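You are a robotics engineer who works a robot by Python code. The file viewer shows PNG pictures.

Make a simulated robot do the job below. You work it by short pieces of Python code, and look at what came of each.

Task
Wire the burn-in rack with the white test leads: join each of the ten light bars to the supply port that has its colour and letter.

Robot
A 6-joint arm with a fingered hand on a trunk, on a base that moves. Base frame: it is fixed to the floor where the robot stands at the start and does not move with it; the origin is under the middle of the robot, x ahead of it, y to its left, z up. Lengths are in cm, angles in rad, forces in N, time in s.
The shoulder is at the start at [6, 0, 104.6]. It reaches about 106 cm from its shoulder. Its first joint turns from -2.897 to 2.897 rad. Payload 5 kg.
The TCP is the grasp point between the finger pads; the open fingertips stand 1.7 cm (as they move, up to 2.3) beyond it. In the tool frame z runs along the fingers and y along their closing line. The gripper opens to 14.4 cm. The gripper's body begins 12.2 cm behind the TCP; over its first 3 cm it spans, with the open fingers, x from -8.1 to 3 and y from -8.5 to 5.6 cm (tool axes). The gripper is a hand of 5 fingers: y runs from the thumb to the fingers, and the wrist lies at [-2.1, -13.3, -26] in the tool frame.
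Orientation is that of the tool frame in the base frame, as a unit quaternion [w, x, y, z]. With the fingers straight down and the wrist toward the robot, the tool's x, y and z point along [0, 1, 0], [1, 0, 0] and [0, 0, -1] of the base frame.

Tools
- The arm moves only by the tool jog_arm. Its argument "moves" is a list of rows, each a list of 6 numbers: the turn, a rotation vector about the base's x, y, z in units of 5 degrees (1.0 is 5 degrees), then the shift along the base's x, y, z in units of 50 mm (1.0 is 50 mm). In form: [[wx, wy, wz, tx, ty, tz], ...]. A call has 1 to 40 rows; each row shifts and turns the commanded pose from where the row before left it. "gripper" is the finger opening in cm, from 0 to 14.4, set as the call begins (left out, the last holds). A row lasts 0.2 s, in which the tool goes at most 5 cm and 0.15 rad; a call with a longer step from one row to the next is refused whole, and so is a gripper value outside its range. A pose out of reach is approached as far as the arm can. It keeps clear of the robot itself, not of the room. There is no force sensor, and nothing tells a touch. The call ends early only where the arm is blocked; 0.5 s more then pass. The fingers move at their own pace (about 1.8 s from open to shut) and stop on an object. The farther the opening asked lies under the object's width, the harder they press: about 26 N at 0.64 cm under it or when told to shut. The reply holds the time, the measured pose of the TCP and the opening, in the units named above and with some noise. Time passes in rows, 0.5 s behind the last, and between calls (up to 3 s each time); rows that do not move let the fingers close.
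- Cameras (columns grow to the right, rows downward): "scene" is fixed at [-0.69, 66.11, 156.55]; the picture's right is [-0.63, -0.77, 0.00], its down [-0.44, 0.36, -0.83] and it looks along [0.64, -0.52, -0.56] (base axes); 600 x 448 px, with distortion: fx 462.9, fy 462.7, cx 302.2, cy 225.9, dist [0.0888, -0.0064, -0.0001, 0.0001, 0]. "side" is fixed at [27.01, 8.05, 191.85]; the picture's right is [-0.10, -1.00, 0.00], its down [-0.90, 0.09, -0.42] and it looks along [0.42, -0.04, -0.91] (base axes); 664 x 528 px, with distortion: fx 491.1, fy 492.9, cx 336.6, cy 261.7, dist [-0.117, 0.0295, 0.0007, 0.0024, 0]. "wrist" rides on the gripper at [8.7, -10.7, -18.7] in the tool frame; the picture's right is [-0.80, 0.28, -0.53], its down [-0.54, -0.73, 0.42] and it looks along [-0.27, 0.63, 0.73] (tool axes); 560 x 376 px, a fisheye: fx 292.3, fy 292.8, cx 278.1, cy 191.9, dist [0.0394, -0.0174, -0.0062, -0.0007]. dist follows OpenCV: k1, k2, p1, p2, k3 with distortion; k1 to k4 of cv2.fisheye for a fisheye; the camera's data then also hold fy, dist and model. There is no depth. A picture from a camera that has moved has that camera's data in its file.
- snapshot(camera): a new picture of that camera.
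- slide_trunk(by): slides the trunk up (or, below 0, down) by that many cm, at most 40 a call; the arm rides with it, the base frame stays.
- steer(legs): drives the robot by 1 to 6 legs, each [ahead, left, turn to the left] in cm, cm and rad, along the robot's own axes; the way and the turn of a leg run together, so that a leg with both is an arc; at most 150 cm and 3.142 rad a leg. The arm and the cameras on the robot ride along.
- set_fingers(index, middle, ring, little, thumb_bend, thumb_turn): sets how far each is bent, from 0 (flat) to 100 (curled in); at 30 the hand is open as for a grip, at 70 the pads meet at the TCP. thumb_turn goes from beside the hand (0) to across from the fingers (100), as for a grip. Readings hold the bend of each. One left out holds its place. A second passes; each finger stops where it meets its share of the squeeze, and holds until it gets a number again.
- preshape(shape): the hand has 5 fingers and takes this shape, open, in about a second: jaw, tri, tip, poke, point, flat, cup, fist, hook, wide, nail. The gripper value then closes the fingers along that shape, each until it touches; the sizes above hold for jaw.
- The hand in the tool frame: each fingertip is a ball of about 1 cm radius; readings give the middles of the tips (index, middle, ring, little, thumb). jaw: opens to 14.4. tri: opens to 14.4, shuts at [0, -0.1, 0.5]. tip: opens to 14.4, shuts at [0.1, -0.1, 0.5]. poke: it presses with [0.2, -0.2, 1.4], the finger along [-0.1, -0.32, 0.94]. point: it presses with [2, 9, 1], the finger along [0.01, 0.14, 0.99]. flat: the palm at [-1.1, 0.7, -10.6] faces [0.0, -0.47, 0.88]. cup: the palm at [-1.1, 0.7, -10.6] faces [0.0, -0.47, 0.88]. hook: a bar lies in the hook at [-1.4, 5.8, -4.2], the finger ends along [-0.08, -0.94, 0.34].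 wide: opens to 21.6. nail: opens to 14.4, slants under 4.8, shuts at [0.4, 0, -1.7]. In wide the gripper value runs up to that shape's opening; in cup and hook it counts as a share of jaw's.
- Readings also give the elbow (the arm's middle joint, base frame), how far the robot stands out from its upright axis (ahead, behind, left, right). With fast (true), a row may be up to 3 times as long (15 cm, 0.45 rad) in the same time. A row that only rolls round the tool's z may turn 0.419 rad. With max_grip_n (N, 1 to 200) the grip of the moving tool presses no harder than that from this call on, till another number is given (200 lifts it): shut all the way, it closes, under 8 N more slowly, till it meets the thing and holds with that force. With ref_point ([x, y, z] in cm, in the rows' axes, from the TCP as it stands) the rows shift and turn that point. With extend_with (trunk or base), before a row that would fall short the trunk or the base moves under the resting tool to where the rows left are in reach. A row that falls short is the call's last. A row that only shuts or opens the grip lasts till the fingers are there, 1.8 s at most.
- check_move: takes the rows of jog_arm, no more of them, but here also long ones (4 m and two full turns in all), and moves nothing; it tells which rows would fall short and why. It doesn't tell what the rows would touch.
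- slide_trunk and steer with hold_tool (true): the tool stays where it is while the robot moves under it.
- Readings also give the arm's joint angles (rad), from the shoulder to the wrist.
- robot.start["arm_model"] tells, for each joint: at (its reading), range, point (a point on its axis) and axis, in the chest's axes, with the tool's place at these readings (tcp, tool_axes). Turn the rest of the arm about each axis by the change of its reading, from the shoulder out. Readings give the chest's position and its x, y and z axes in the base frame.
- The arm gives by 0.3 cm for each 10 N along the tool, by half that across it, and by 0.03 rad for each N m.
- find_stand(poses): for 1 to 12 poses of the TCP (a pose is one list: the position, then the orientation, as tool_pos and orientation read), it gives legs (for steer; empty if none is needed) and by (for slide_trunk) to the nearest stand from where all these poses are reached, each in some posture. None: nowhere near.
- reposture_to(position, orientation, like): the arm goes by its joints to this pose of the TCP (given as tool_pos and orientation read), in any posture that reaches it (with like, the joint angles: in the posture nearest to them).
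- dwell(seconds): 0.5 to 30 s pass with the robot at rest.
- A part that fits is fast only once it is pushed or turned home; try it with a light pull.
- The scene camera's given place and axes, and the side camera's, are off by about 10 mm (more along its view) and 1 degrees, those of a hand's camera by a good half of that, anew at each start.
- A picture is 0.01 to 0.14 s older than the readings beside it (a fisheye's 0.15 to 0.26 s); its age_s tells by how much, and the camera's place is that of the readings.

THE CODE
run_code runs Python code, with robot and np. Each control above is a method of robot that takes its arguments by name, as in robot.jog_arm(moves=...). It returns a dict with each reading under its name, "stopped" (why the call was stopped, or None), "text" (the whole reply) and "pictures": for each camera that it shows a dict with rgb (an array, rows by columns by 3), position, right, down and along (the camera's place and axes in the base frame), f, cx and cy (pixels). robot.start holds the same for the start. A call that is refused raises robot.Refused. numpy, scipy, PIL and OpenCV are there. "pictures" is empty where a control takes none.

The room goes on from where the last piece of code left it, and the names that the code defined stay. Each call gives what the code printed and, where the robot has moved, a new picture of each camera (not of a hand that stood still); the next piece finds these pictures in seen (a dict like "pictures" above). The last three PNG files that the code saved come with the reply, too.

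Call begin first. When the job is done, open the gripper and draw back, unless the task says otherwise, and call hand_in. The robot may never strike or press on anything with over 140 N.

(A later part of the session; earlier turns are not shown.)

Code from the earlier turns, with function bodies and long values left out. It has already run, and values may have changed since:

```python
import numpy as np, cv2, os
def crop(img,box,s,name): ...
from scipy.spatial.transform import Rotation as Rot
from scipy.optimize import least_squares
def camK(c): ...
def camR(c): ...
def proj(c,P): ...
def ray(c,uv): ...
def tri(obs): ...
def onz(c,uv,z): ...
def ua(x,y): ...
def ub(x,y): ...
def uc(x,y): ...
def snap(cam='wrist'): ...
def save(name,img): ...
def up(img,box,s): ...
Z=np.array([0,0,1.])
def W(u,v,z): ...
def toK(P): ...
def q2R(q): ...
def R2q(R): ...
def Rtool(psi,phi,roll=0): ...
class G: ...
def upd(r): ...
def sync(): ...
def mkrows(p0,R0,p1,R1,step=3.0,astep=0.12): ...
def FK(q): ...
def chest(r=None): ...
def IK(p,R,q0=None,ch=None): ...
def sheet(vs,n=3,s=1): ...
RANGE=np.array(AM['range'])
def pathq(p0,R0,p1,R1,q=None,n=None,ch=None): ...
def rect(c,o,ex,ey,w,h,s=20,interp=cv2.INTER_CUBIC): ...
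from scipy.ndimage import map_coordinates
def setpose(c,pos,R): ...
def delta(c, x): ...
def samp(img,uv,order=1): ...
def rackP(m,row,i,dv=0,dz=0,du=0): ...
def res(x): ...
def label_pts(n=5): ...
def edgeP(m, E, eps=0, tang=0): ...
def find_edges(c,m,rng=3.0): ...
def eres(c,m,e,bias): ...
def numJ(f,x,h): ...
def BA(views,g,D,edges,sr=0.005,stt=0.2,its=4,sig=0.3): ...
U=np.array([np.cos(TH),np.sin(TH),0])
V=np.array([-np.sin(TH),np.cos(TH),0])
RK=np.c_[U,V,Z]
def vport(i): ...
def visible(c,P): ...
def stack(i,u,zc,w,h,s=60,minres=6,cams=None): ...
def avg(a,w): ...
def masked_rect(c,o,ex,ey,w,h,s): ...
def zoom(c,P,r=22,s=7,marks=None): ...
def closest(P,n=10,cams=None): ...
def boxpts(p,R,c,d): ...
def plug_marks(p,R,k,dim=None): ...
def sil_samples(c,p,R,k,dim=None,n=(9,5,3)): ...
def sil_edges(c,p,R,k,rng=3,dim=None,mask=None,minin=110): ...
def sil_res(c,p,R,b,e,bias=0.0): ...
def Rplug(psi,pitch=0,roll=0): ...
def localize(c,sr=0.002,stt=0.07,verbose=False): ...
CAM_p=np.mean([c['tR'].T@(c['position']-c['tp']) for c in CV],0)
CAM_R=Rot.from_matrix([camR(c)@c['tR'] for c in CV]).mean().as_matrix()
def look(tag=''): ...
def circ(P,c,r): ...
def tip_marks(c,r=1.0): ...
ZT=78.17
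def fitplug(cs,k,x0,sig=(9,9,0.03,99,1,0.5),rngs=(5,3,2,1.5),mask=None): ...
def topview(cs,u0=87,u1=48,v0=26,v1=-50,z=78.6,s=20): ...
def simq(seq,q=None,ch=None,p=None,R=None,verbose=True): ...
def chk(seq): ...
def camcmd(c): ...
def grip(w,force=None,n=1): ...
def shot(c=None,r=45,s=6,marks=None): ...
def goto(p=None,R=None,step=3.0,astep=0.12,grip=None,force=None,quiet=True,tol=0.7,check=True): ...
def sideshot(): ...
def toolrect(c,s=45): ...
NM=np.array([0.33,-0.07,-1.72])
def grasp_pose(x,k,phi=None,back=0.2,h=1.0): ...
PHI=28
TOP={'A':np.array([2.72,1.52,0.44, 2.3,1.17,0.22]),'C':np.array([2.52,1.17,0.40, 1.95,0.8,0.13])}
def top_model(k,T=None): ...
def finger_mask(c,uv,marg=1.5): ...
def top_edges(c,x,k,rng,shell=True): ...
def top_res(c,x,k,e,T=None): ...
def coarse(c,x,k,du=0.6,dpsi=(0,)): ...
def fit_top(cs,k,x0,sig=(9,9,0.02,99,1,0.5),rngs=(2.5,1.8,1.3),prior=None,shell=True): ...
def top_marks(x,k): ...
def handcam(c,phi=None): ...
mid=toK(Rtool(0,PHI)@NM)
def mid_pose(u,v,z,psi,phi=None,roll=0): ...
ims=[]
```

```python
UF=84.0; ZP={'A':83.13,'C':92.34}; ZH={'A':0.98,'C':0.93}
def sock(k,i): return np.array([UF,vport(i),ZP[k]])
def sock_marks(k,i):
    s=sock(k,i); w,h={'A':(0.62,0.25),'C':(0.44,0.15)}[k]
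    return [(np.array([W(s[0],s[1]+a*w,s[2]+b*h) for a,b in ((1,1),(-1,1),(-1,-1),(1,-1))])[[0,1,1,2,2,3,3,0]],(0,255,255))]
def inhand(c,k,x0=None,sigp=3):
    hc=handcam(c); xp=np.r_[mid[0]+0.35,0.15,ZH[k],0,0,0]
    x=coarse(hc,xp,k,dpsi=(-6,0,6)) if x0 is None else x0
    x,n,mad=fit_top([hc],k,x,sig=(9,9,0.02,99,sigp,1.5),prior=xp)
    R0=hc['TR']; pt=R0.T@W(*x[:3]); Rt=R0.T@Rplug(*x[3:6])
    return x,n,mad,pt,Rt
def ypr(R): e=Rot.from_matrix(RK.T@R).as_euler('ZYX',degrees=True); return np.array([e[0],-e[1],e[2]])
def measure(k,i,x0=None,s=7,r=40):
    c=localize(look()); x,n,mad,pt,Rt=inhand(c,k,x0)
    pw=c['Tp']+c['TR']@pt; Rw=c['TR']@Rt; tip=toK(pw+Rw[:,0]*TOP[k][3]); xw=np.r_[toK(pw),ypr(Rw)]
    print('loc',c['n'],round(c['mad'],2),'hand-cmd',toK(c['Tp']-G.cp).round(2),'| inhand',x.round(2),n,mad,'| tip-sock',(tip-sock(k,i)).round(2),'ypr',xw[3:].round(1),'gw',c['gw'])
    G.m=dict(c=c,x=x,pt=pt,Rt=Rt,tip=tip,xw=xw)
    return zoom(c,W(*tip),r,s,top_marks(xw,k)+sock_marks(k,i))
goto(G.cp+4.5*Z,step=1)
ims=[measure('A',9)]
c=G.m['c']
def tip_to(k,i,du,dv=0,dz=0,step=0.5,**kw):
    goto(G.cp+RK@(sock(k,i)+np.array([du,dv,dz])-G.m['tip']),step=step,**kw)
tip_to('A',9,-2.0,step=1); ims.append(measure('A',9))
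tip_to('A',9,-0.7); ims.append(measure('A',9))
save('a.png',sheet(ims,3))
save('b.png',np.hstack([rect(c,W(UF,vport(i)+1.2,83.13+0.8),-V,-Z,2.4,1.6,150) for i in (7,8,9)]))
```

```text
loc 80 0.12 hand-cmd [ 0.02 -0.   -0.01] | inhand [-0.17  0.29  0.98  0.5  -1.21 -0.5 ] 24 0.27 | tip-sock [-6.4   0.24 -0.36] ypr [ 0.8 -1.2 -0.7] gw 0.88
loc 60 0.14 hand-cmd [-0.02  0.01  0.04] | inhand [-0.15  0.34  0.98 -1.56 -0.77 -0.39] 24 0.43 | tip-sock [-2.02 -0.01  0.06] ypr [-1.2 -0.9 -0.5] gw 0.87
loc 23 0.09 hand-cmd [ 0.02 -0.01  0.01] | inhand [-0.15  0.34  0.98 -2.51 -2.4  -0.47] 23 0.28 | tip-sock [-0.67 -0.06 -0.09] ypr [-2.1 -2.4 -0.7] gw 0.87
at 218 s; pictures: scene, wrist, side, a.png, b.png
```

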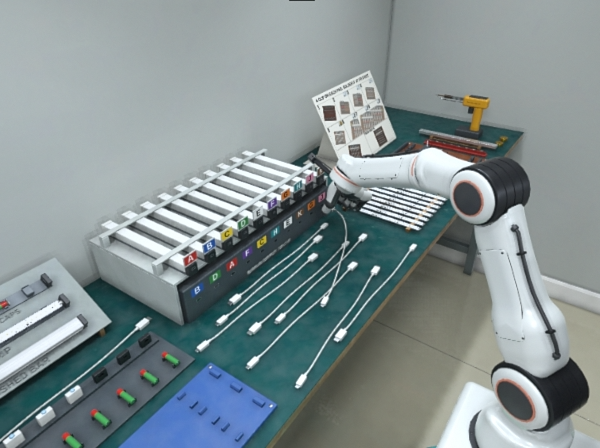

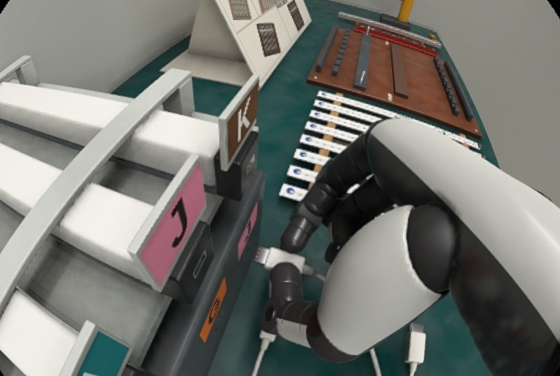

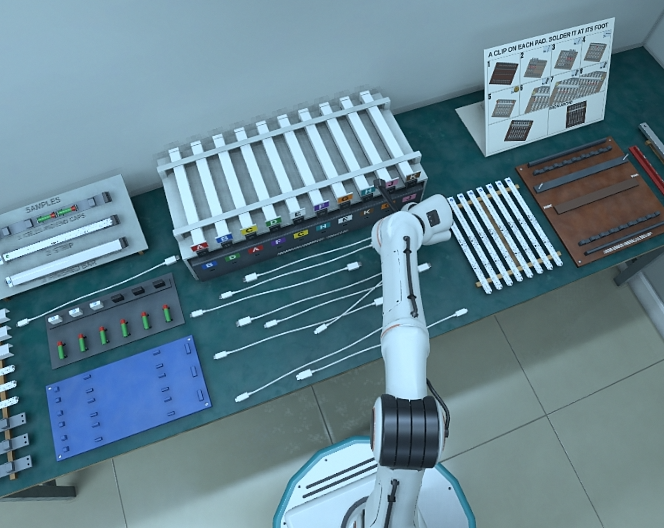

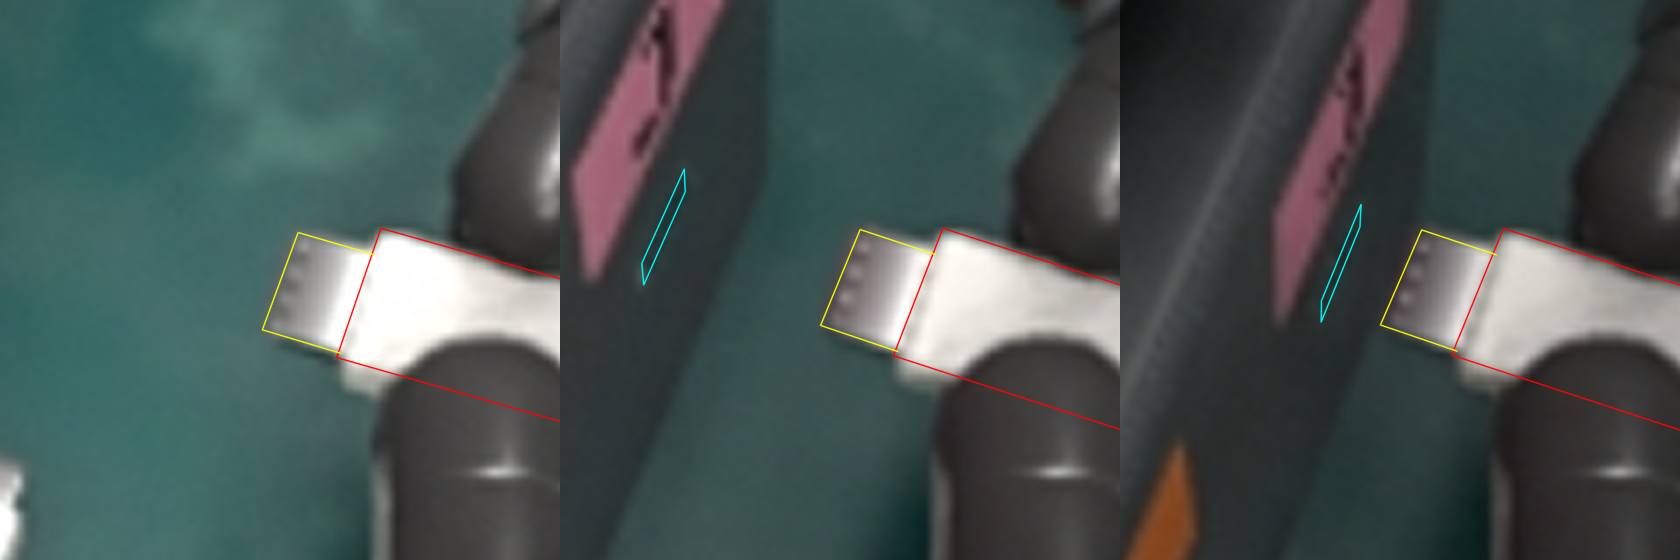

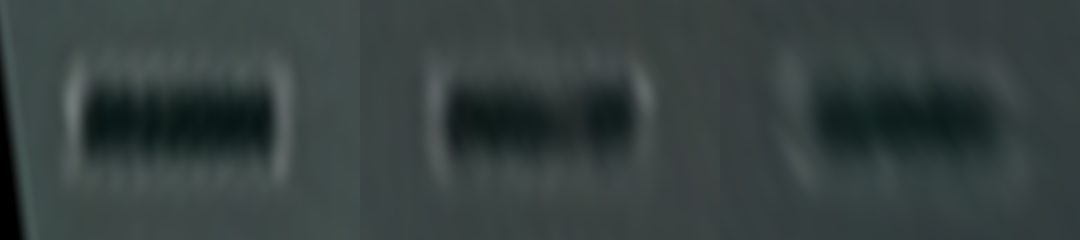

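```python
def inhand(c,k,x0=None,sigp=0.6):
    hc=handcam(c); xp=np.r_[mid[0]+0.35,0.15,ZH[k],0,0,0]
    x=coarse(hc,xp,k,dpsi=(-6,0,6)) if x0 is None else x0
    x,n,mad=fit_top([hc],k,x,sig=(9,9,0.02,99,sigp,0.7),prior=xp)
    R0=hc['TR']; pt=R0.T@W(*x[:3]); Rt=R0.T@Rplug(*x[3:6])
    return x,n,mad,pt,Rt
measure('A',9); 
tip_to('A',9,-0.3); ims=[measure('A',9,s=6,r=35)]
for i in range(5):
    goto(G.cp+0.15*U,step=0.1); ims.append(measure('A',9,x0=G.m['x'],s=6,r=35))
    d=toK(G.m['c']['Tp']-G.cp)
    if d[0]<-0.2: break
save('a.png',sheet(ims,3))
```

```text
loc 45 0.09 hand-cmd [ 0.01 -0.01  0.02] | inhand [-0.15  0.34  0.98 -1.37 -0.07 -0.08] 23 0.5 | tip-sock [-0.67 -0.01  0.01] ypr [-1.  -0.1 -0.3] gw 0.87
loc 38 0.15 hand-cmd [ 0.04  0.05 -0.04] | inhand [-0.15  0.34  0.98 -1.5  -0.09 -0.05] 22 0.35 | tip-sock [-0.27  0.05 -0.06] ypr [-1.2 -0.1 -0.3] gw 0.87
loc 30 0.09 hand-cmd [0.05 0.11 0.05] | inhand [-0.15  0.34  0.98 -1.51 -0.08 -0.06] 23 0.29 | tip-sock [-0.11  0.12  0.04] ypr [-1.2 -0.1 -0.3] gw 0.87
loc 22 0.1 hand-cmd [-0.05  0.09  0.09] | inhand [-0.17  0.33  0.98 -1.68 -0.03 -0.05] 24 0.41 | tip-sock [-0.07  0.09  0.08] ypr [-1.4  0.  -0.3] gw 0.87
loc 18 0.09 hand-cmd [-0.01  0.07  0.16] | inhand [-0.18  0.34  0.98 -0.83 -0.03 -0.13] 20 0.27 | tip-sock [0.1  0.1  0.15] ypr [-0.5 -0.  -0.3] gw 0.77
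loc 23 0.15 hand-cmd [-0.15  0.06  0.16] | inhand [-0.19  0.32  0.98 -0.27 -0.04 -0.13] 22 0.32 | tip-sock [0.11 0.1  0.15] ypr [ 0.1 -0.  -0.3] gw 0.76
loc 4 0 hand-cmd [-0.07 -0.03  0.04] | inhand [-0.2   0.33  0.98 -0.36 -0.04 -0.17] 22 0.26 | tip-sock [0.32 0.01 0.03] ypr [ 0.  -0.  -0.2] gw 0.75
at 223 s; pictures: scene, wrist, side, a.png
```

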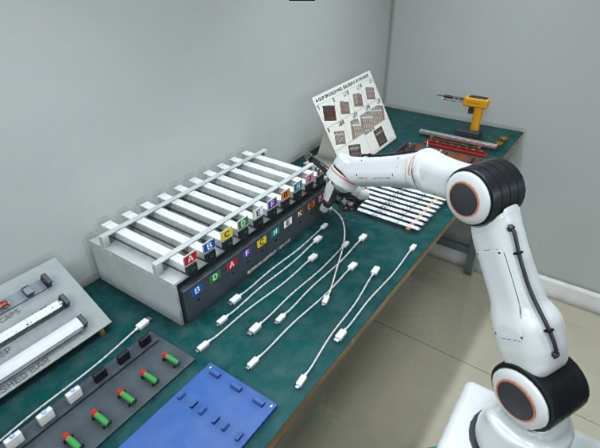

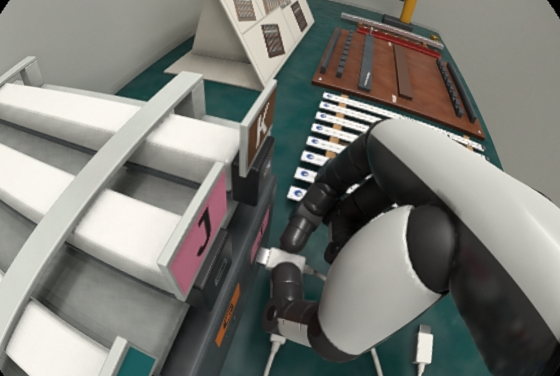

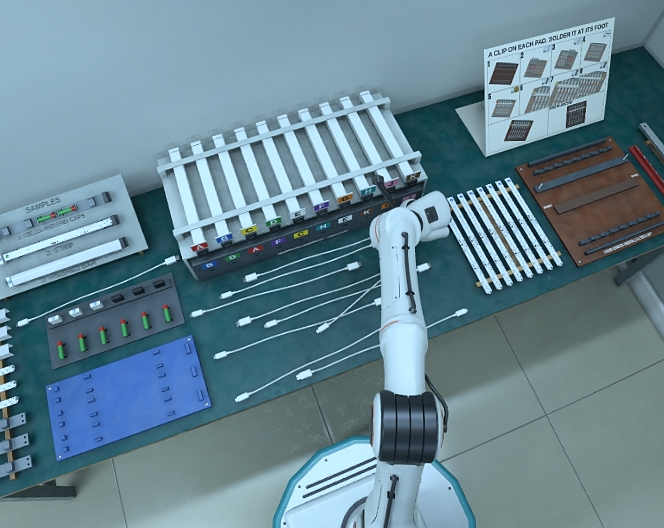

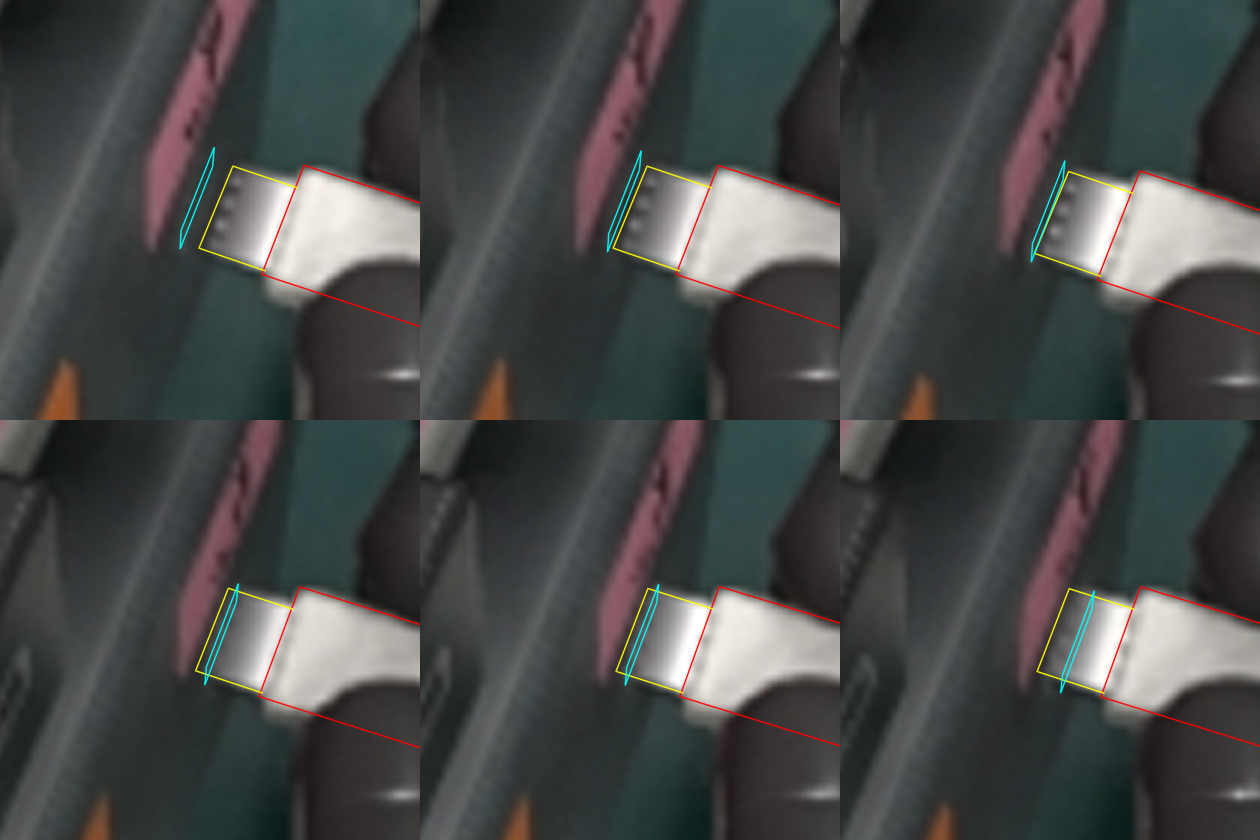

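```python
ims=[]
for i in range(6):
    goto(G.cp+0.15*U,step=0.1); ims.append(measure('A',9,x0=G.m['x'],s=6,r=35)); print('   read-cmd',toK(G.p-G.cp),'cmd',toK(G.cp))
save('a.png',sheet(ims,3))
```

```text
loc 8 0.14 hand-cmd [-0.28 -0.02  0.03] | inhand [-0.27  0.33  0.98 -0.21 -0.    0.06] 20 0.14 | tip-sock [0.19 0.01 0.02] ypr [ 0.1 -0.   0. ] gw 0.75
   read-cmd [-0.224  0.003  0.03 ] cmd [ 82.506 -40.978  82.14 ]
loc 8 0.08 hand-cmd [-0.35  0.02 -0.12] | inhand [-0.28  0.33  0.98  0.03  0.03  0.08] 20 0.21 | tip-sock [ 0.26  0.07 -0.13] ypr [ 0.3 -0.1  0.1] gw 0.76
   read-cmd [-0.374 -0.152 -0.01 ] cmd [ 82.656 -40.978  82.14 ]
loc 12 0.16 hand-cmd [-0.17 -0.01  0.19] | inhand [-0.21  0.36  0.98 -1.55  0.02  0.16] 10 0.16 | tip-sock [0.66 0.01 0.18] ypr [-1.2  0.  -0. ] gw 0.73
   read-cmd [-0.005 -0.032  0.22 ] cmd [ 82.806 -40.978  82.14 ]
loc 11 0.12 hand-cmd [-0.24  0.04  0.18] | inhand [-0.13  0.37  0.98 -3.97  0.04  0.06] 10 0.12 | tip-sock [ 0.82 -0.02  0.18] ypr [-3.6  0.1 -0.1] gw 0.7
   read-cmd [-0.111 -0.023  0.22 ] cmd [ 82.956 -40.978  82.14 ]
loc 15 0.17 hand-cmd [-0.38  0.02  0.2 ] | inhand [-0.14  0.38  0.98 -3.92  0.05  0.07] 10 0.13 | tip-sock [ 0.82 -0.03  0.19] ypr [-3.5  0.1 -0.1] gw 0.73
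   read-cmd [-0.249 -0.016  0.21 ] cmd [ 83.106 -40.978  82.14 ]
loc 7 0 hand-cmd [-0.18 -0.01  0.1 ] | inhand [-0.32  0.39  0.98 -5.55  0.02  0.07] 10 0.14 | tip-sock [ 0.98 -0.12  0.1 ] ypr [-5.2  0.1 -0. ] gw 0.73
   read-cmd [-0.18  -0.085  0.13 ] cmd [ 83.256 -40.978  82.14 ]
at 227 s; pictures: scene, wrist, side, a.png
```

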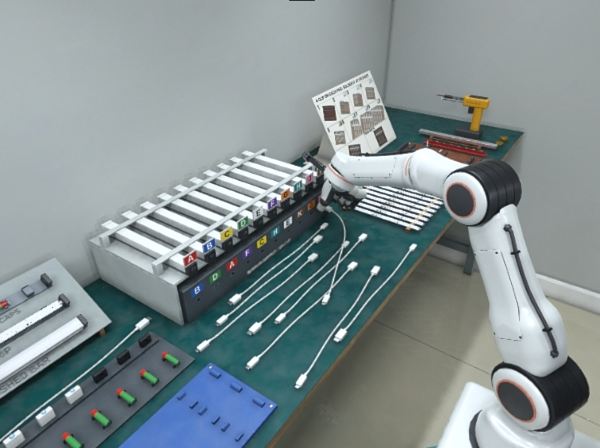

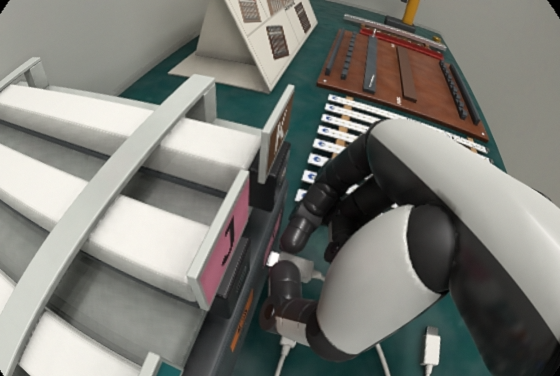

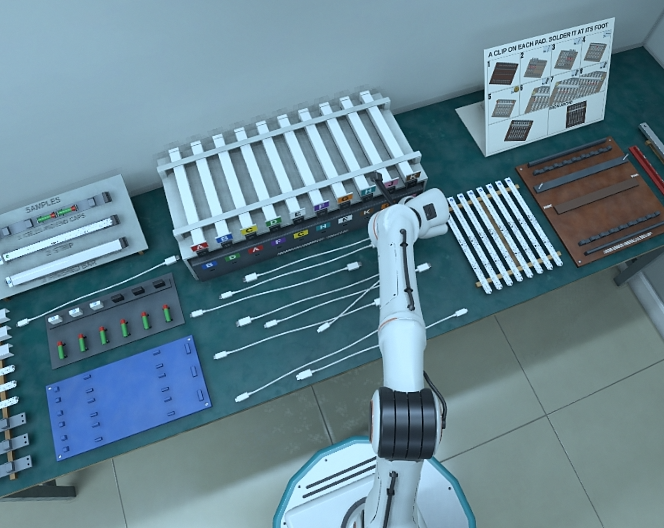

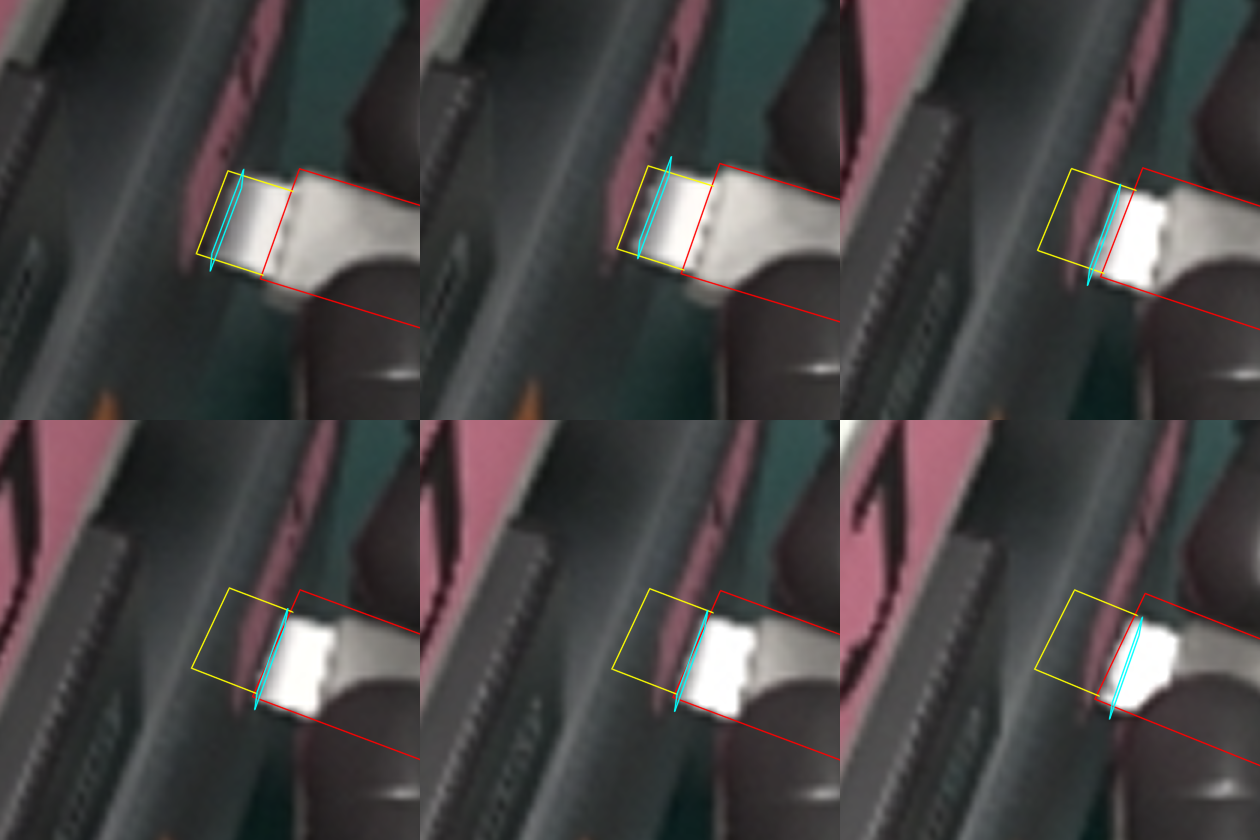

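```python
goto(G.cp-1.0*U,step=0.3); ims=[shot()]
goto(G.cp-5*U,step=1); ims.append(shot())
save('a.png',sheet(ims,2))
```

```text
gw 0.81 tips [ 0.28  1.45 -1.5   0.6  -1.63 -1.81] read-cmd [-0.049  0.148  0.07 ]
gw 0.75 tips [ 0.47  1.41 -1.6   0.37 -1.58 -1.79] read-cmd [ 0.004 -0.083  0.16 ]
at 230 s; pictures: scene, wrist, side, a.png
```

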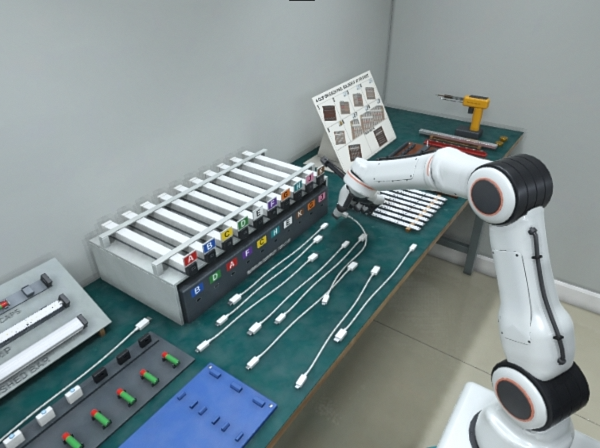

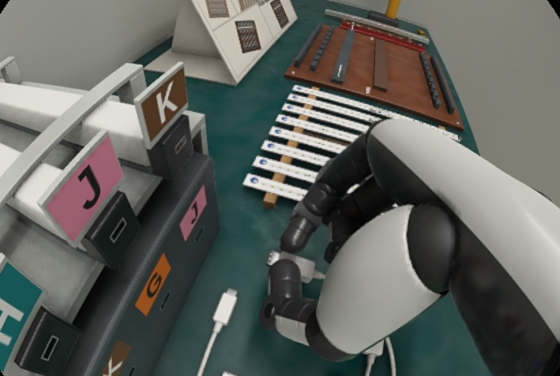

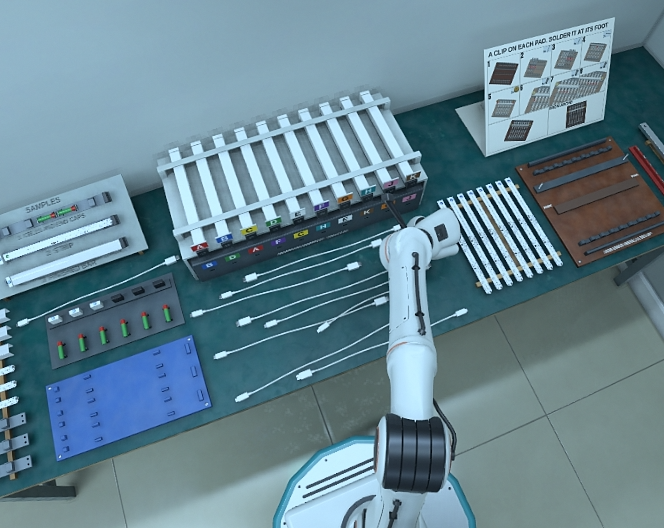

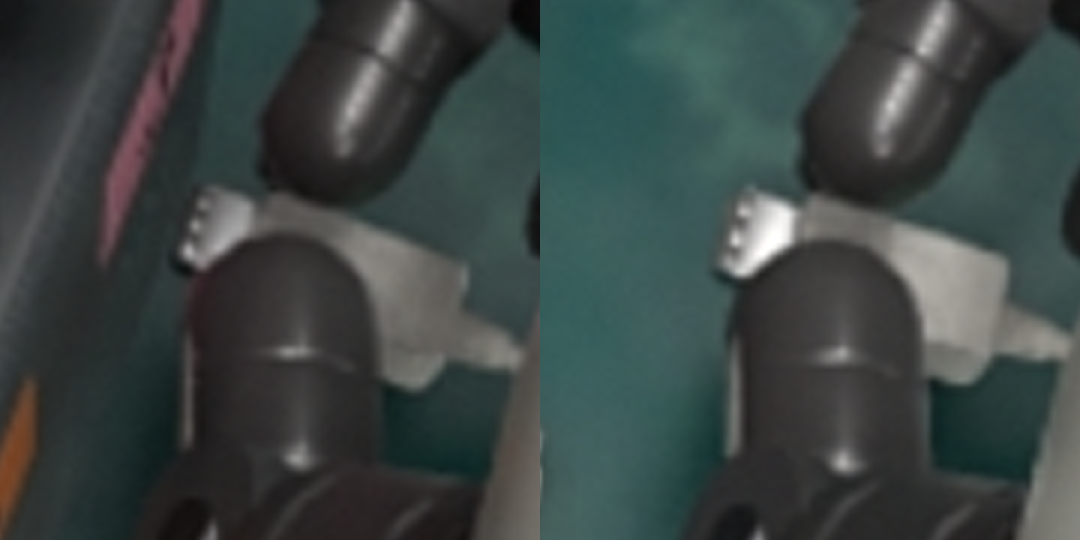

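```python
goto(*mid_pose(75,-40.7,ZT+1.3,0),step=1); grip(3.0,20,3); goto(G.cp+10*Z,step=1.5)
goto(W(62,-30,100),Rtool(20,25))
def campose(cam_k,az=0,roll=0,pitch=0):
    # tool z along azimuth az (deg from u), camera under the hand
    z=np.array([1.,0,0]); y=np.array([0,0.63,0.777]); y/=np.linalg.norm(y); R=np.c_[np.cross(y,z),y,z]
    R=RK@Rot.from_euler('ZYX',[az,-pitch,roll],degrees=True).as_matrix()@R
    return W(*cam_k)-R@CAM_p,R
for az,roll in ((0,0),(0,30),(-20,30),(0,45),(50,0),(50,30)):
    P,R=campose((72,-30,87),az,roll); P2=P+12*Z-10*U
    print(az,roll,toK(P)); simq([(W(64,-30,105),Rtool(75,10)),(P2,R),(P,R)])
```

```text
0 0 [ 90.376 -30.884 100.65 ]
[ 64. -30. 105.] [ 0.712  0.01   0.     1.453  0.037  1.365 -0.823] E 0.00 marg 0.67 q6min 0.88 wrist [ 49.449 -32.916 130.24 ]
[ 80.376 -30.884 112.65 ] [ 0.768  0.334  0.     1.708  1.614  1.797 -3.517] E 0.00 marg -0.52 q6min 0.84 wrist [ 54.376 -40.891 103.642]
[ 90.376 -30.884 100.65 ] [ 0.658  0.682  0.     1.491  1.683  1.799 -3.68 ] E 0.00 marg -0.68 q6min 1.80 wrist [ 64.376 -40.891  91.642]
0 30 [ 90.376 -37.59   98.379]
[ 64. -30. 105.] [ 0.712  0.01   0.     1.453  0.037  1.365 -0.823] E 0.00 marg 0.67 q6min 0.88 wrist [ 49.449 -32.916 130.24 ]
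[ 80.376 -37.59  110.379] [ 0.78   0.422  0.     1.744  1.92   1.781 -3.199] E 0.00 marg -0.20 q6min 0.83 wrist [ 54.376 -41.753  97.574]
[ 90.376 -37.59   98.379] [ 0.669  0.789  0.     1.477  1.98   1.819 -3.348] E 0.00 marg -0.35 q6min 1.79 wrist [ 64.376 -41.753  85.574]
-20 30 [ 86.672 -43.417  98.379]
[ 64. -30. 105.] [ 0.712  0.01   0.     1.453  0.037  1.365 -0.823] E 0.00 marg 0.67 q6min 0.88 wrist [ 49.449 -32.916 130.24 ]
[ 76.672 -43.417 110.379] [ 0.781  0.303  0.     1.917  2.223  1.645 -3.412] E 0.00 marg -0.41 q6min 0.62 wrist [ 50.816 -38.437  97.574]
[ 86.672 -43.417  98.379] [ 0.66   0.677  0.     1.678  2.27   1.768 -3.601] E 0.00 marg -0.60 q6min 1.67 wrist [ 60.816 -38.437  85.574]
0 45 [ 90.376 -40.277  96.027]
[ 64. -30. 105.] [ 0.712  0.01   0.     1.453  0.037  1.365 -0.823] E 0.00 marg 0.67 q6min 0.88 wrist [ 49.449 -32.916 130.24 ]
[ 80.376 -40.277 108.027] [ 0.77   0.452  0.     1.783  2.084  1.737 -3.031] E 0.00 marg -0.03 q6min 0.82 wrist [ 54.376 -40.983  94.581]
[ 90.376 -40.277  96.027] [ 0.659  0.829  0.     1.491  2.146  1.787 -3.168] E 0.00 marg -0.17 q6min 1.75 wrist [ 64.376 -40.983  82.581]
50 0 [ 84.489 -16.491 100.65 ]
[ 64. -30. 105.] [ 0.712  0.01   0.     1.453  0.037  1.365 -0.823] E 0.00 marg 0.67 q6min 0.88 wrist [ 49.449 -32.916 130.24 ]
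[ 74.489 -16.491 112.65 ] [ 0.672  0.607  0.     1.3    0.64   2.882 -3.818] E 0.00 marg -0.82 q6min 1.21 wrist [ 65.443 -42.841 103.642]
[ 84.489 -16.491 100.65 ] [ 0.588  1.     0.     0.932  0.836  2.668 -3.683] E 0.00 marg -0.81 q6min 2.67 wrist [ 75.443 -42.841  91.642]
50 30 [ 89.626 -20.802  98.379]
[ 64. -30. 105.] [ 0.712  0.01   0.     1.453  0.037  1.365 -0.823] E 0.00 marg 0.67 q6min 0.88 wrist [ 49.449 -32.916 130.24 ]
[ 79.626 -20.802 110.379] [ 0.673  0.688  0.     1.323  1.23   2.402 -3.004] E 0.00 marg -0.00 q6min 1.22 wrist [ 66.103 -43.395  97.574]
[ 89.626 -20.802  98.379] [ 0.589  1.113  0.     0.879  1.347  2.271 -2.942] E 0.00 marg -0.01 q6min 2.27 wrist [ 76.103 -43.395  85.574]
at 238 s; pictures: scene, wrist, side
```

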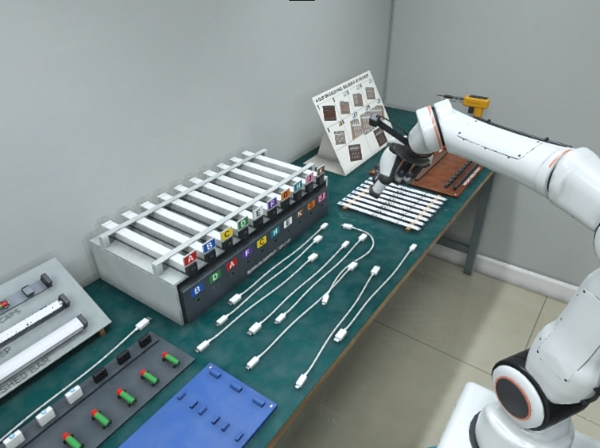

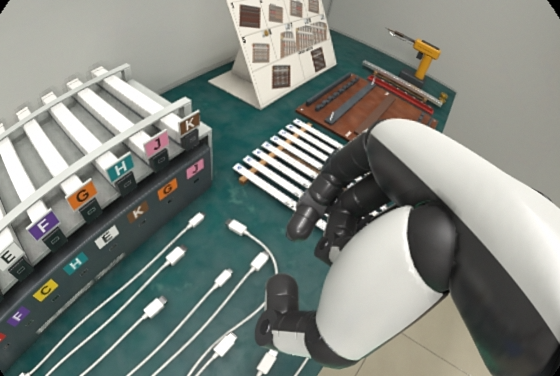

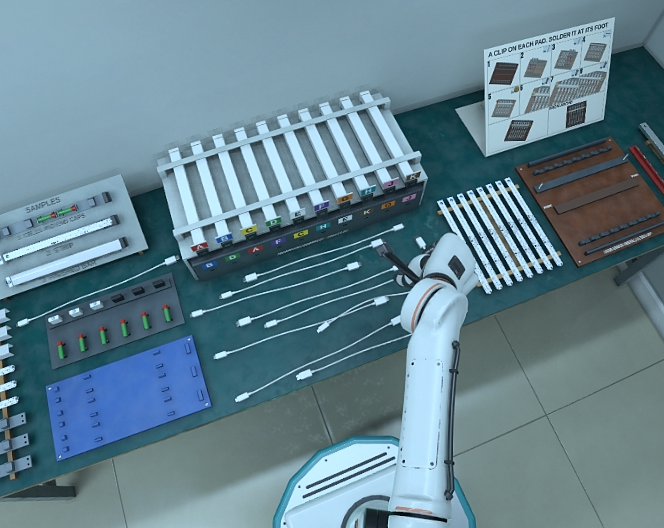

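```python
goto(W(68,-28,120),Rtool(20,25))
r=upd(robot.preshape(shape='flat')); print(r['fingertips'])
P,R=campose((62,-29,105),0,0,-8)
q,e=IK(P,R,[0.77,0.33,0,1.7,1.6,1.8,2.7]); print(q,e)
r=upd(robot.reposture_to(position=list(map(float,P)),orientation=R2q(R),like=list(map(float,q)))); sync(); print(r['joint angles'])
for cam in ((62,-29,87),(70,-29,87)):
    P,R=campose(cam,0,0,-8); simq([(P,R)]); print(chk([(P,R)]).split('\n')[0]); print(toK(P+np.array(r['fingertips'])@R.T))
    cc=setpose(G.views[0],P+R@CAM_p,CAM_R@R.T); print(proj(cc,[W(*sock('A',7)),W(*sock('C',7)),W(*sock('A',6)),W(*sock('A',8))]))
```

```text
[[1.49, 13.3, -2.98], [-1.44, 14.8, -2.38], [-4.6, 12.68, -2.28], [-7.88, 9.65, -4.1], [6.53, 7.81, -6.54]]
[0.746 0.272 0.    1.615 1.606 1.554 3.064] 1.2674007719398664e-12
Traceback (most recent call last):
  File "code40", line 5, in <module>
    r=upd(robot.reposture_to(position=list(map(float,P)),orientation=R2q(R),like=list(map(float,q)))); sync(); print(r['joint angles'])
          ~~~~~~~~~~~~~~~~~~^^^^^^^^^^^^^^^^^^^^^^^^^^^^^^^^^^^^^^^^^^^^^^^^^^^^^^^^^^^^^^^^^^^^^^^^
Refused: it found no way there; nothing moved
at 240 s; pictures: scene, wrist, side
```

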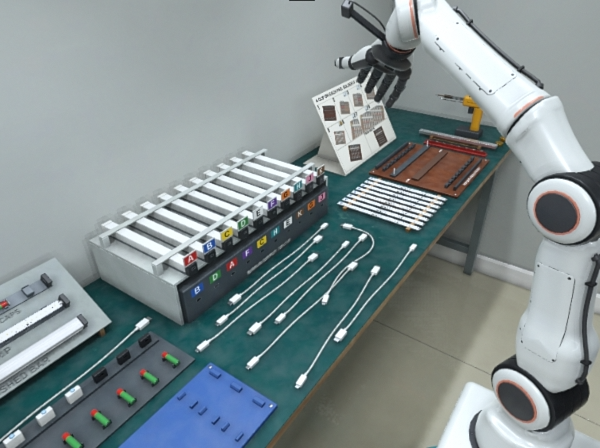

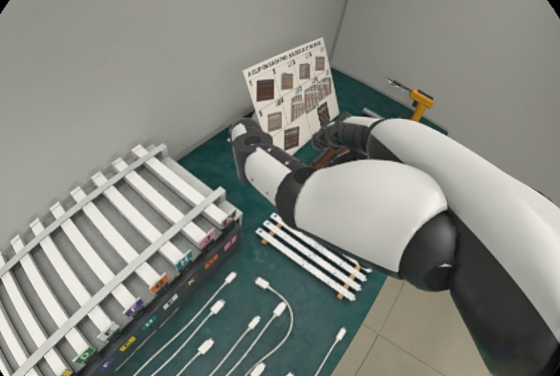

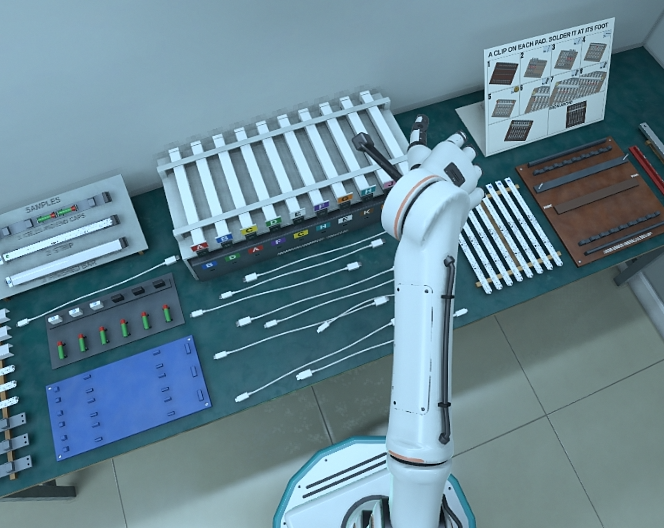

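```python
idx=[0,1,3,4,5,6]
def wrap(q): return (np.array(q)+np.pi)%(2*np.pi)-np.pi
def allIK(P,R,ch=None):
    out=[]
    for q5,q6,q7 in ((0,1,0),(1.5,1.5,-2),(-1.5,1.5,2),(1.5,1.5,2.5),(-1.5,-1.5,0),(1.5,-1.5,0),(0,-1,0),(-1.5,-1.5,2)):
        q,e=IK(P,R,[0.3,0.4,0,1.6,q5,q6,q7],ch); q=wrap(q)
        m=np.minimum(q[idx]-RANGE[idx,0],RANGE[idx,1]-q[idx]).min()
        if e<0.02 and m>0 and not any(np.abs(q-o[0]).max()<0.05 for o in out): out.append((q,m))
    return out
for cam in ((62,-29,105),(71,-29,87),(71,-6,87)):
    for az in (-20,0,20):
        P,R=campose(cam,az,0,-5); print(cam,az,[(q.round(2).tolist(),round(m,2)) for q,m in allIK(P,R)])
```

```text
(62, -29, 105) -20 [([0.75, 0.14, 0.0, 1.79, -0.48, -1.29, 0.46], np.float64(0.78)), ([0.75, 0.14, 0.0, 1.79, 1.95, 1.29, 2.89], np.float64(0.12))]
(62, -29, 105) 0 [([0.75, 0.27, 0.0, 1.63, -0.56, -1.6, 0.82], np.float64(0.94))]
(62, -29, 105) 20 [([0.72, 0.39, 0.0, 1.46, -0.52, -1.95, 1.16], np.float64(0.91))]
(71, -29, 87) -20 [([0.64, 0.54, 0.0, 1.71, -0.22, -1.5, 0.23], np.float64(0.85)), ([0.64, 0.54, 0.0, 1.71, 2.04, 1.5, 2.5], np.float64(0.5))]
(71, -29, 87) 0 [([0.65, 0.65, 0.0, 1.53, -0.42, -1.71, 0.57], np.float64(1.03)), ([0.65, 0.65, 0.0, 1.53, 1.68, 1.71, 2.67], np.float64(0.33))]
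(71, -29, 87) 20 [([0.63, 0.76, 0.0, 1.33, -0.47, -1.99, 0.92], np.float64(0.88)), ([0.63, 0.76, 0.0, 1.33, 1.36, 1.99, 2.75], np.float64(0.25))]
(71, -6, 87) -20 [([0.22, 0.32, 0.0, 2.04, 0.15, -1.46, -0.13], np.float64(0.52)), ([0.22, 0.32, 0.0, 2.04, 2.45, 1.46, 2.17], np.float64(0.41))]
(71, -6, 87) 0 [([0.27, 0.41, 0.0, 1.91, -0.17, -1.57, 0.2], np.float64(0.65)), ([0.27, 0.41, 0.0, 1.91, 2.05, 1.57, 2.42], np.float64(0.58))]
(71, -6, 87) 20 [([0.28, 0.51, 0.0, 1.75, -0.37, -1.76, 0.52], np.float64(0.82)), ([0.28, 0.51, 0.0, 1.75, 1.68, 1.76, 2.57], np.float64(0.43))]
at 240 s; pictures: none, as the robot has not moved
```

```python
P,R=campose((58,-29,108),0,0,-5)
q=[q for q,m in allIK(P,R) if q[5]<0][0]
r=upd(robot.reposture_to(position=list(map(float,P)),orientation=R2q(R),like=list(map(float,q)))); sync(); print(r['joint angles'])
P,R=campose((62,-29,88),0,0,-5); print(toK(P+np.array(r['fingertips'])@R.T))
goto(P,R,step=2,quiet=False)
c=localize(look(),verbose=True)
print(proj(c,[W(*sock('A',7)),W(*sock('C',7)),W(*sock('A',6)),W(*sock('A',8))]))
```

```text
Traceback (most recent call last):
  File "code42", line 3, in <module>
    r=upd(robot.reposture_to(position=list(map(float,P)),orientation=R2q(R),like=list(map(float,q)))); sync(); print(r['joint angles'])
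          ~~~~~~~~~~~~~~~~~~^^^^^^^^^^^^^^^^^^^^^^^^^^^^^^^^^^^^^^^^^^^^^^^^^^^^^^^^^^^^^^^^^^^^^^^^
Refused: it found no way there; nothing moved
at 240 s; pictures: scene, wrist, side
```

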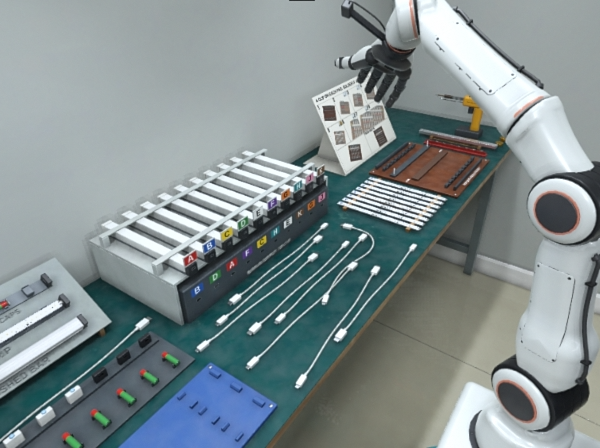

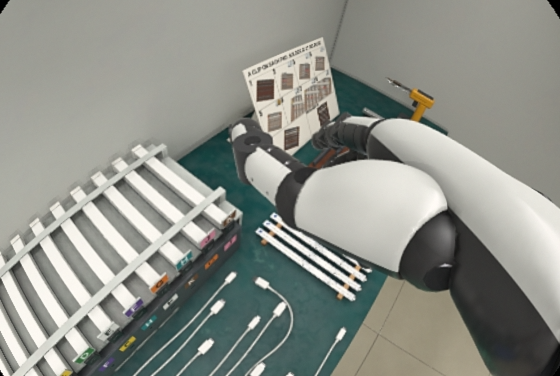

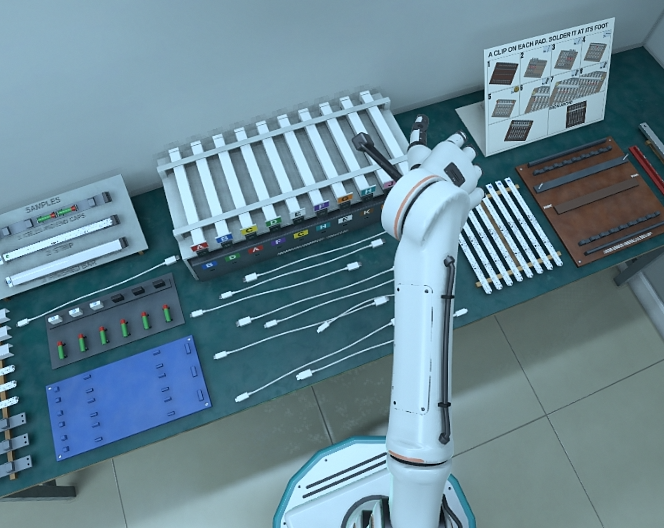

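```python
def FKw(q):
    a,b,pts=FK(q); cp,cR=chest(); return cp+cR@a,Rot.from_matrix(cR@b).as_matrix(),cp+pts@cR.T
def jointpath(q1,n=4,dry=False):
    q0=np.array(G.last['joint angles'])
    for t in np.linspace(0,1,n+1)[1:]:
        q=q0+(q1-q0)*t; P,R,pts=FKw(q); print(q.round(2),toK(P).round(0),'cam',toK(P+R@CAM_p).round(0))
        if not dry:
            r=upd(robot.reposture_to(position=list(map(float,P)),orientation=R2q(R),like=list(map(float,q)))); sync()
jointpath(q,5,dry=True)
```

```text
[ 0.49  0.03  0.    1.25 -0.65  0.89  0.59] [ 74. -39. 123.] cam [ 67. -22. 137.]
[ 0.57  0.06  0.    1.36 -0.64  0.26  0.67] [ 79. -44. 126.] cam [ 68. -24. 131.]
[ 0.65  0.1   0.    1.46 -0.62 -0.37  0.74] [ 82. -43. 128.] cam [ 67. -26. 125.]
[ 0.72  0.13  0.    1.57 -0.6  -1.    0.82] [ 82. -37. 126.] cam [ 63. -27. 117.]
[ 0.8   0.17  0.    1.68 -0.58 -1.63  0.9 ] [ 77. -30. 120.] cam [ 58. -29. 108.]
at 240 s; pictures: none, as the robot has not moved
```

```python
jointpath(q,5)
P,R=campose((62,-29,88),0,0,-5); print(toK(P+np.array(G.last['fingertips'])@R.T))
goto(P,R,step=2,quiet=False)
c=localize(look(),verbose=True)
print(proj(c,[W(*sock('A',7)),W(*sock('C',7)),W(*sock('A',6)),W(*sock('A',8))]))
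```

```text
[ 0.49  0.03  0.    1.25 -0.65  0.89  0.59] [ 74. -39. 123.] cam [ 67. -22. 137.]
[ 0.57  0.06  0.    1.36 -0.64  0.26  0.67] [ 79. -44. 126.] cam [ 68. -24. 131.]
[ 0.65  0.1   0.    1.46 -0.62 -0.37  0.74] [ 82. -43. 128.] cam [ 67. -26. 125.]
Traceback (most recent call last):
  File "code44", line 1, in <module>
    jointpath(q,5)
    ~~~~~~~~~^^^^^
  File "code43", line 8, in jointpath
    r=upd(robot.reposture_to(position=list(map(float,P)),orientation=R2q(R),like=list(map(float,q)))); sync()
          ~~~~~~~~~~~~~~~~~~^^^^^^^^^^^^^^^^^^^^^^^^^^^^^^^^^^^^^^^^^^^^^^^^^^^^^^^^^^^^^^^^^^^^^^^^
Refused: it found no way there; nothing moved
at 245 s; pictures: scene, wrist, side
```

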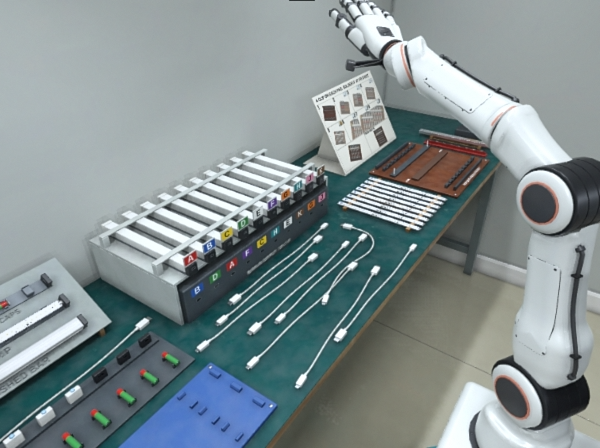

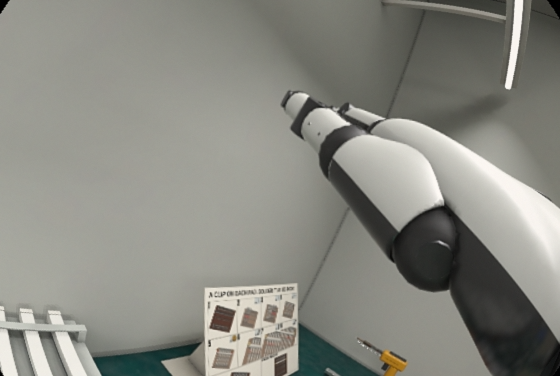

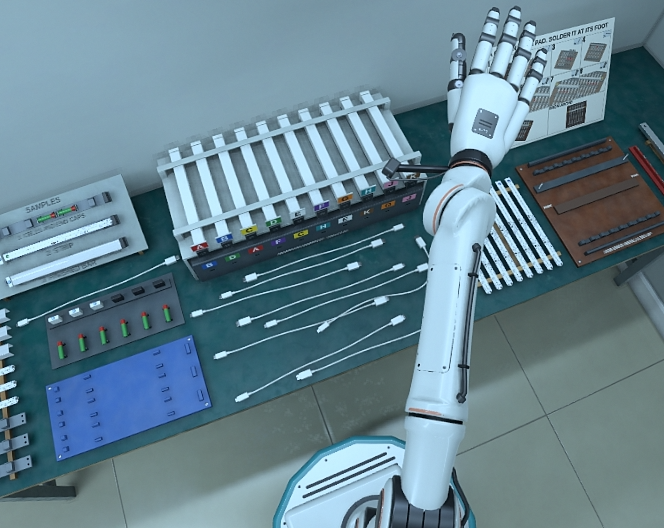

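```python
print(G.last['joint angles'])
q0=np.array(G.last['joint angles']); seq=[FKw(q0+(q-q0)*t)[:2] for t in np.linspace(0,1,17)[1:]]
print(chk(seq))
```

```text
[0.565, 0.066, 0.0, 1.351, -0.66, 0.269, 0.684]
every row is in reach
fingertips at the last pose, as now bent (base frame): [[77.5, -0.1, 129.7], [78.8, -1.4, 132.7], [79.2, -4.5, 133.9], [78.6, -9.3, 133.6], [73.9, -1.4, 123.2]]
at 245 s; pictures: scene, wrist, side
```

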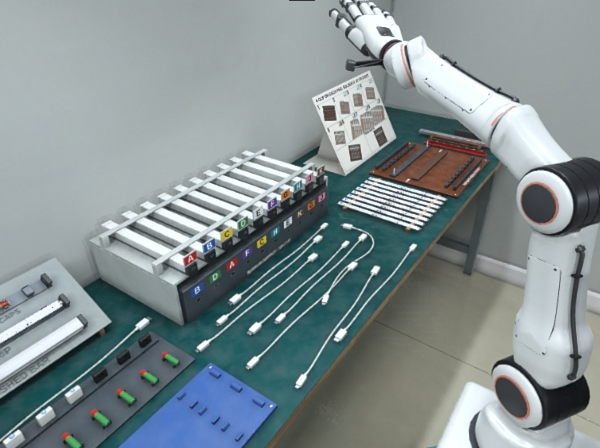

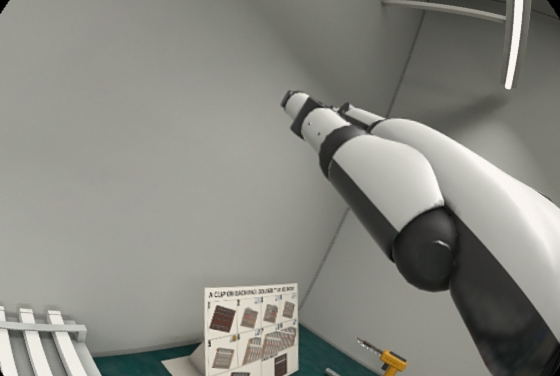

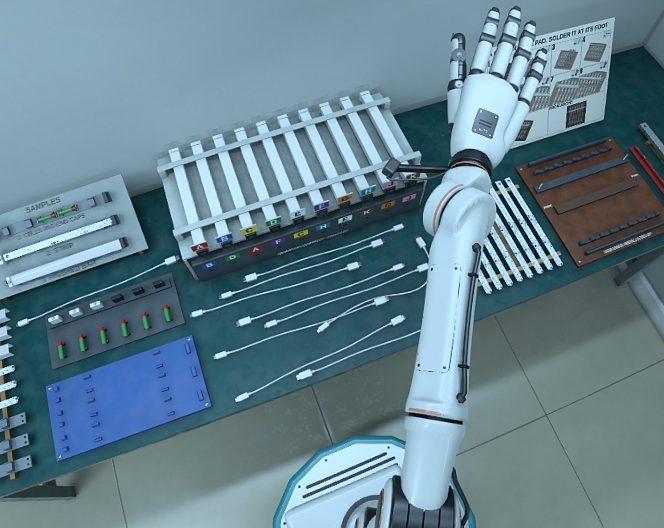

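```python
def follow(seq,step=3.0,astep=0.12):
    p,R=G.cp,G.cR; rows=[]
    for P,Rn in seq: rows+=mkrows(p,R,P,Rn,step,astep); p,R=P,Rn
    for i in range(0,len(rows),40):
        r=upd(robot.jog_arm(moves=rows[i:i+40]))
        if r['stopped'] or 'out of reach' in r['text']: print(r['text']); sync(); raise RuntimeError('stopped')
    G.cp,G.cR=p,R
    if np.linalg.norm(G.p-p)>0.8: print(r['text']); sync(); raise RuntimeError('off')
follow(seq); print(G.last['joint angles'])
P,R=campose((62,-29,88),0,0,-5); print(toK(P+np.array(G.last['fingertips'])@R.T))
goto(P,R,step=2,quiet=False)
c=localize(look(),verbose=True)
print(proj(c,[W(*sock('A',7)),W(*sock('C',7)),W(*sock('A',6)),W(*sock('A',8))]))
```

```text
[0.799, 0.175, 0.0, 1.672, -0.578, -1.628, 0.894]
[[ 78.836 -20.032 109.748]
 [ 79.764 -21.7   112.782]
 [ 79.333 -24.696 113.94 ]
 [ 77.39  -29.255 113.646]
 [ 75.053 -20.328 103.225]]
at [ 81.627 -29.983  99.9  ] err [ 0.131 -0.1   -0.096] ang [-0.02  -0.06   0.446] q [ 0.749  0.468  0.     1.798 -0.4   -1.869  0.621]
loc n 193 mad 0.2 tcp [ 81.759 -29.928 100.174] -read [0.132 0.055 0.274] -cmd [ 0.263 -0.044  0.177]
[[ 62.37  347.407]
 [179.411 300.15 ]
 [ 33.934 266.3  ]
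 [102.825 423.899]]
at 251 s; pictures: scene, wrist, side
```

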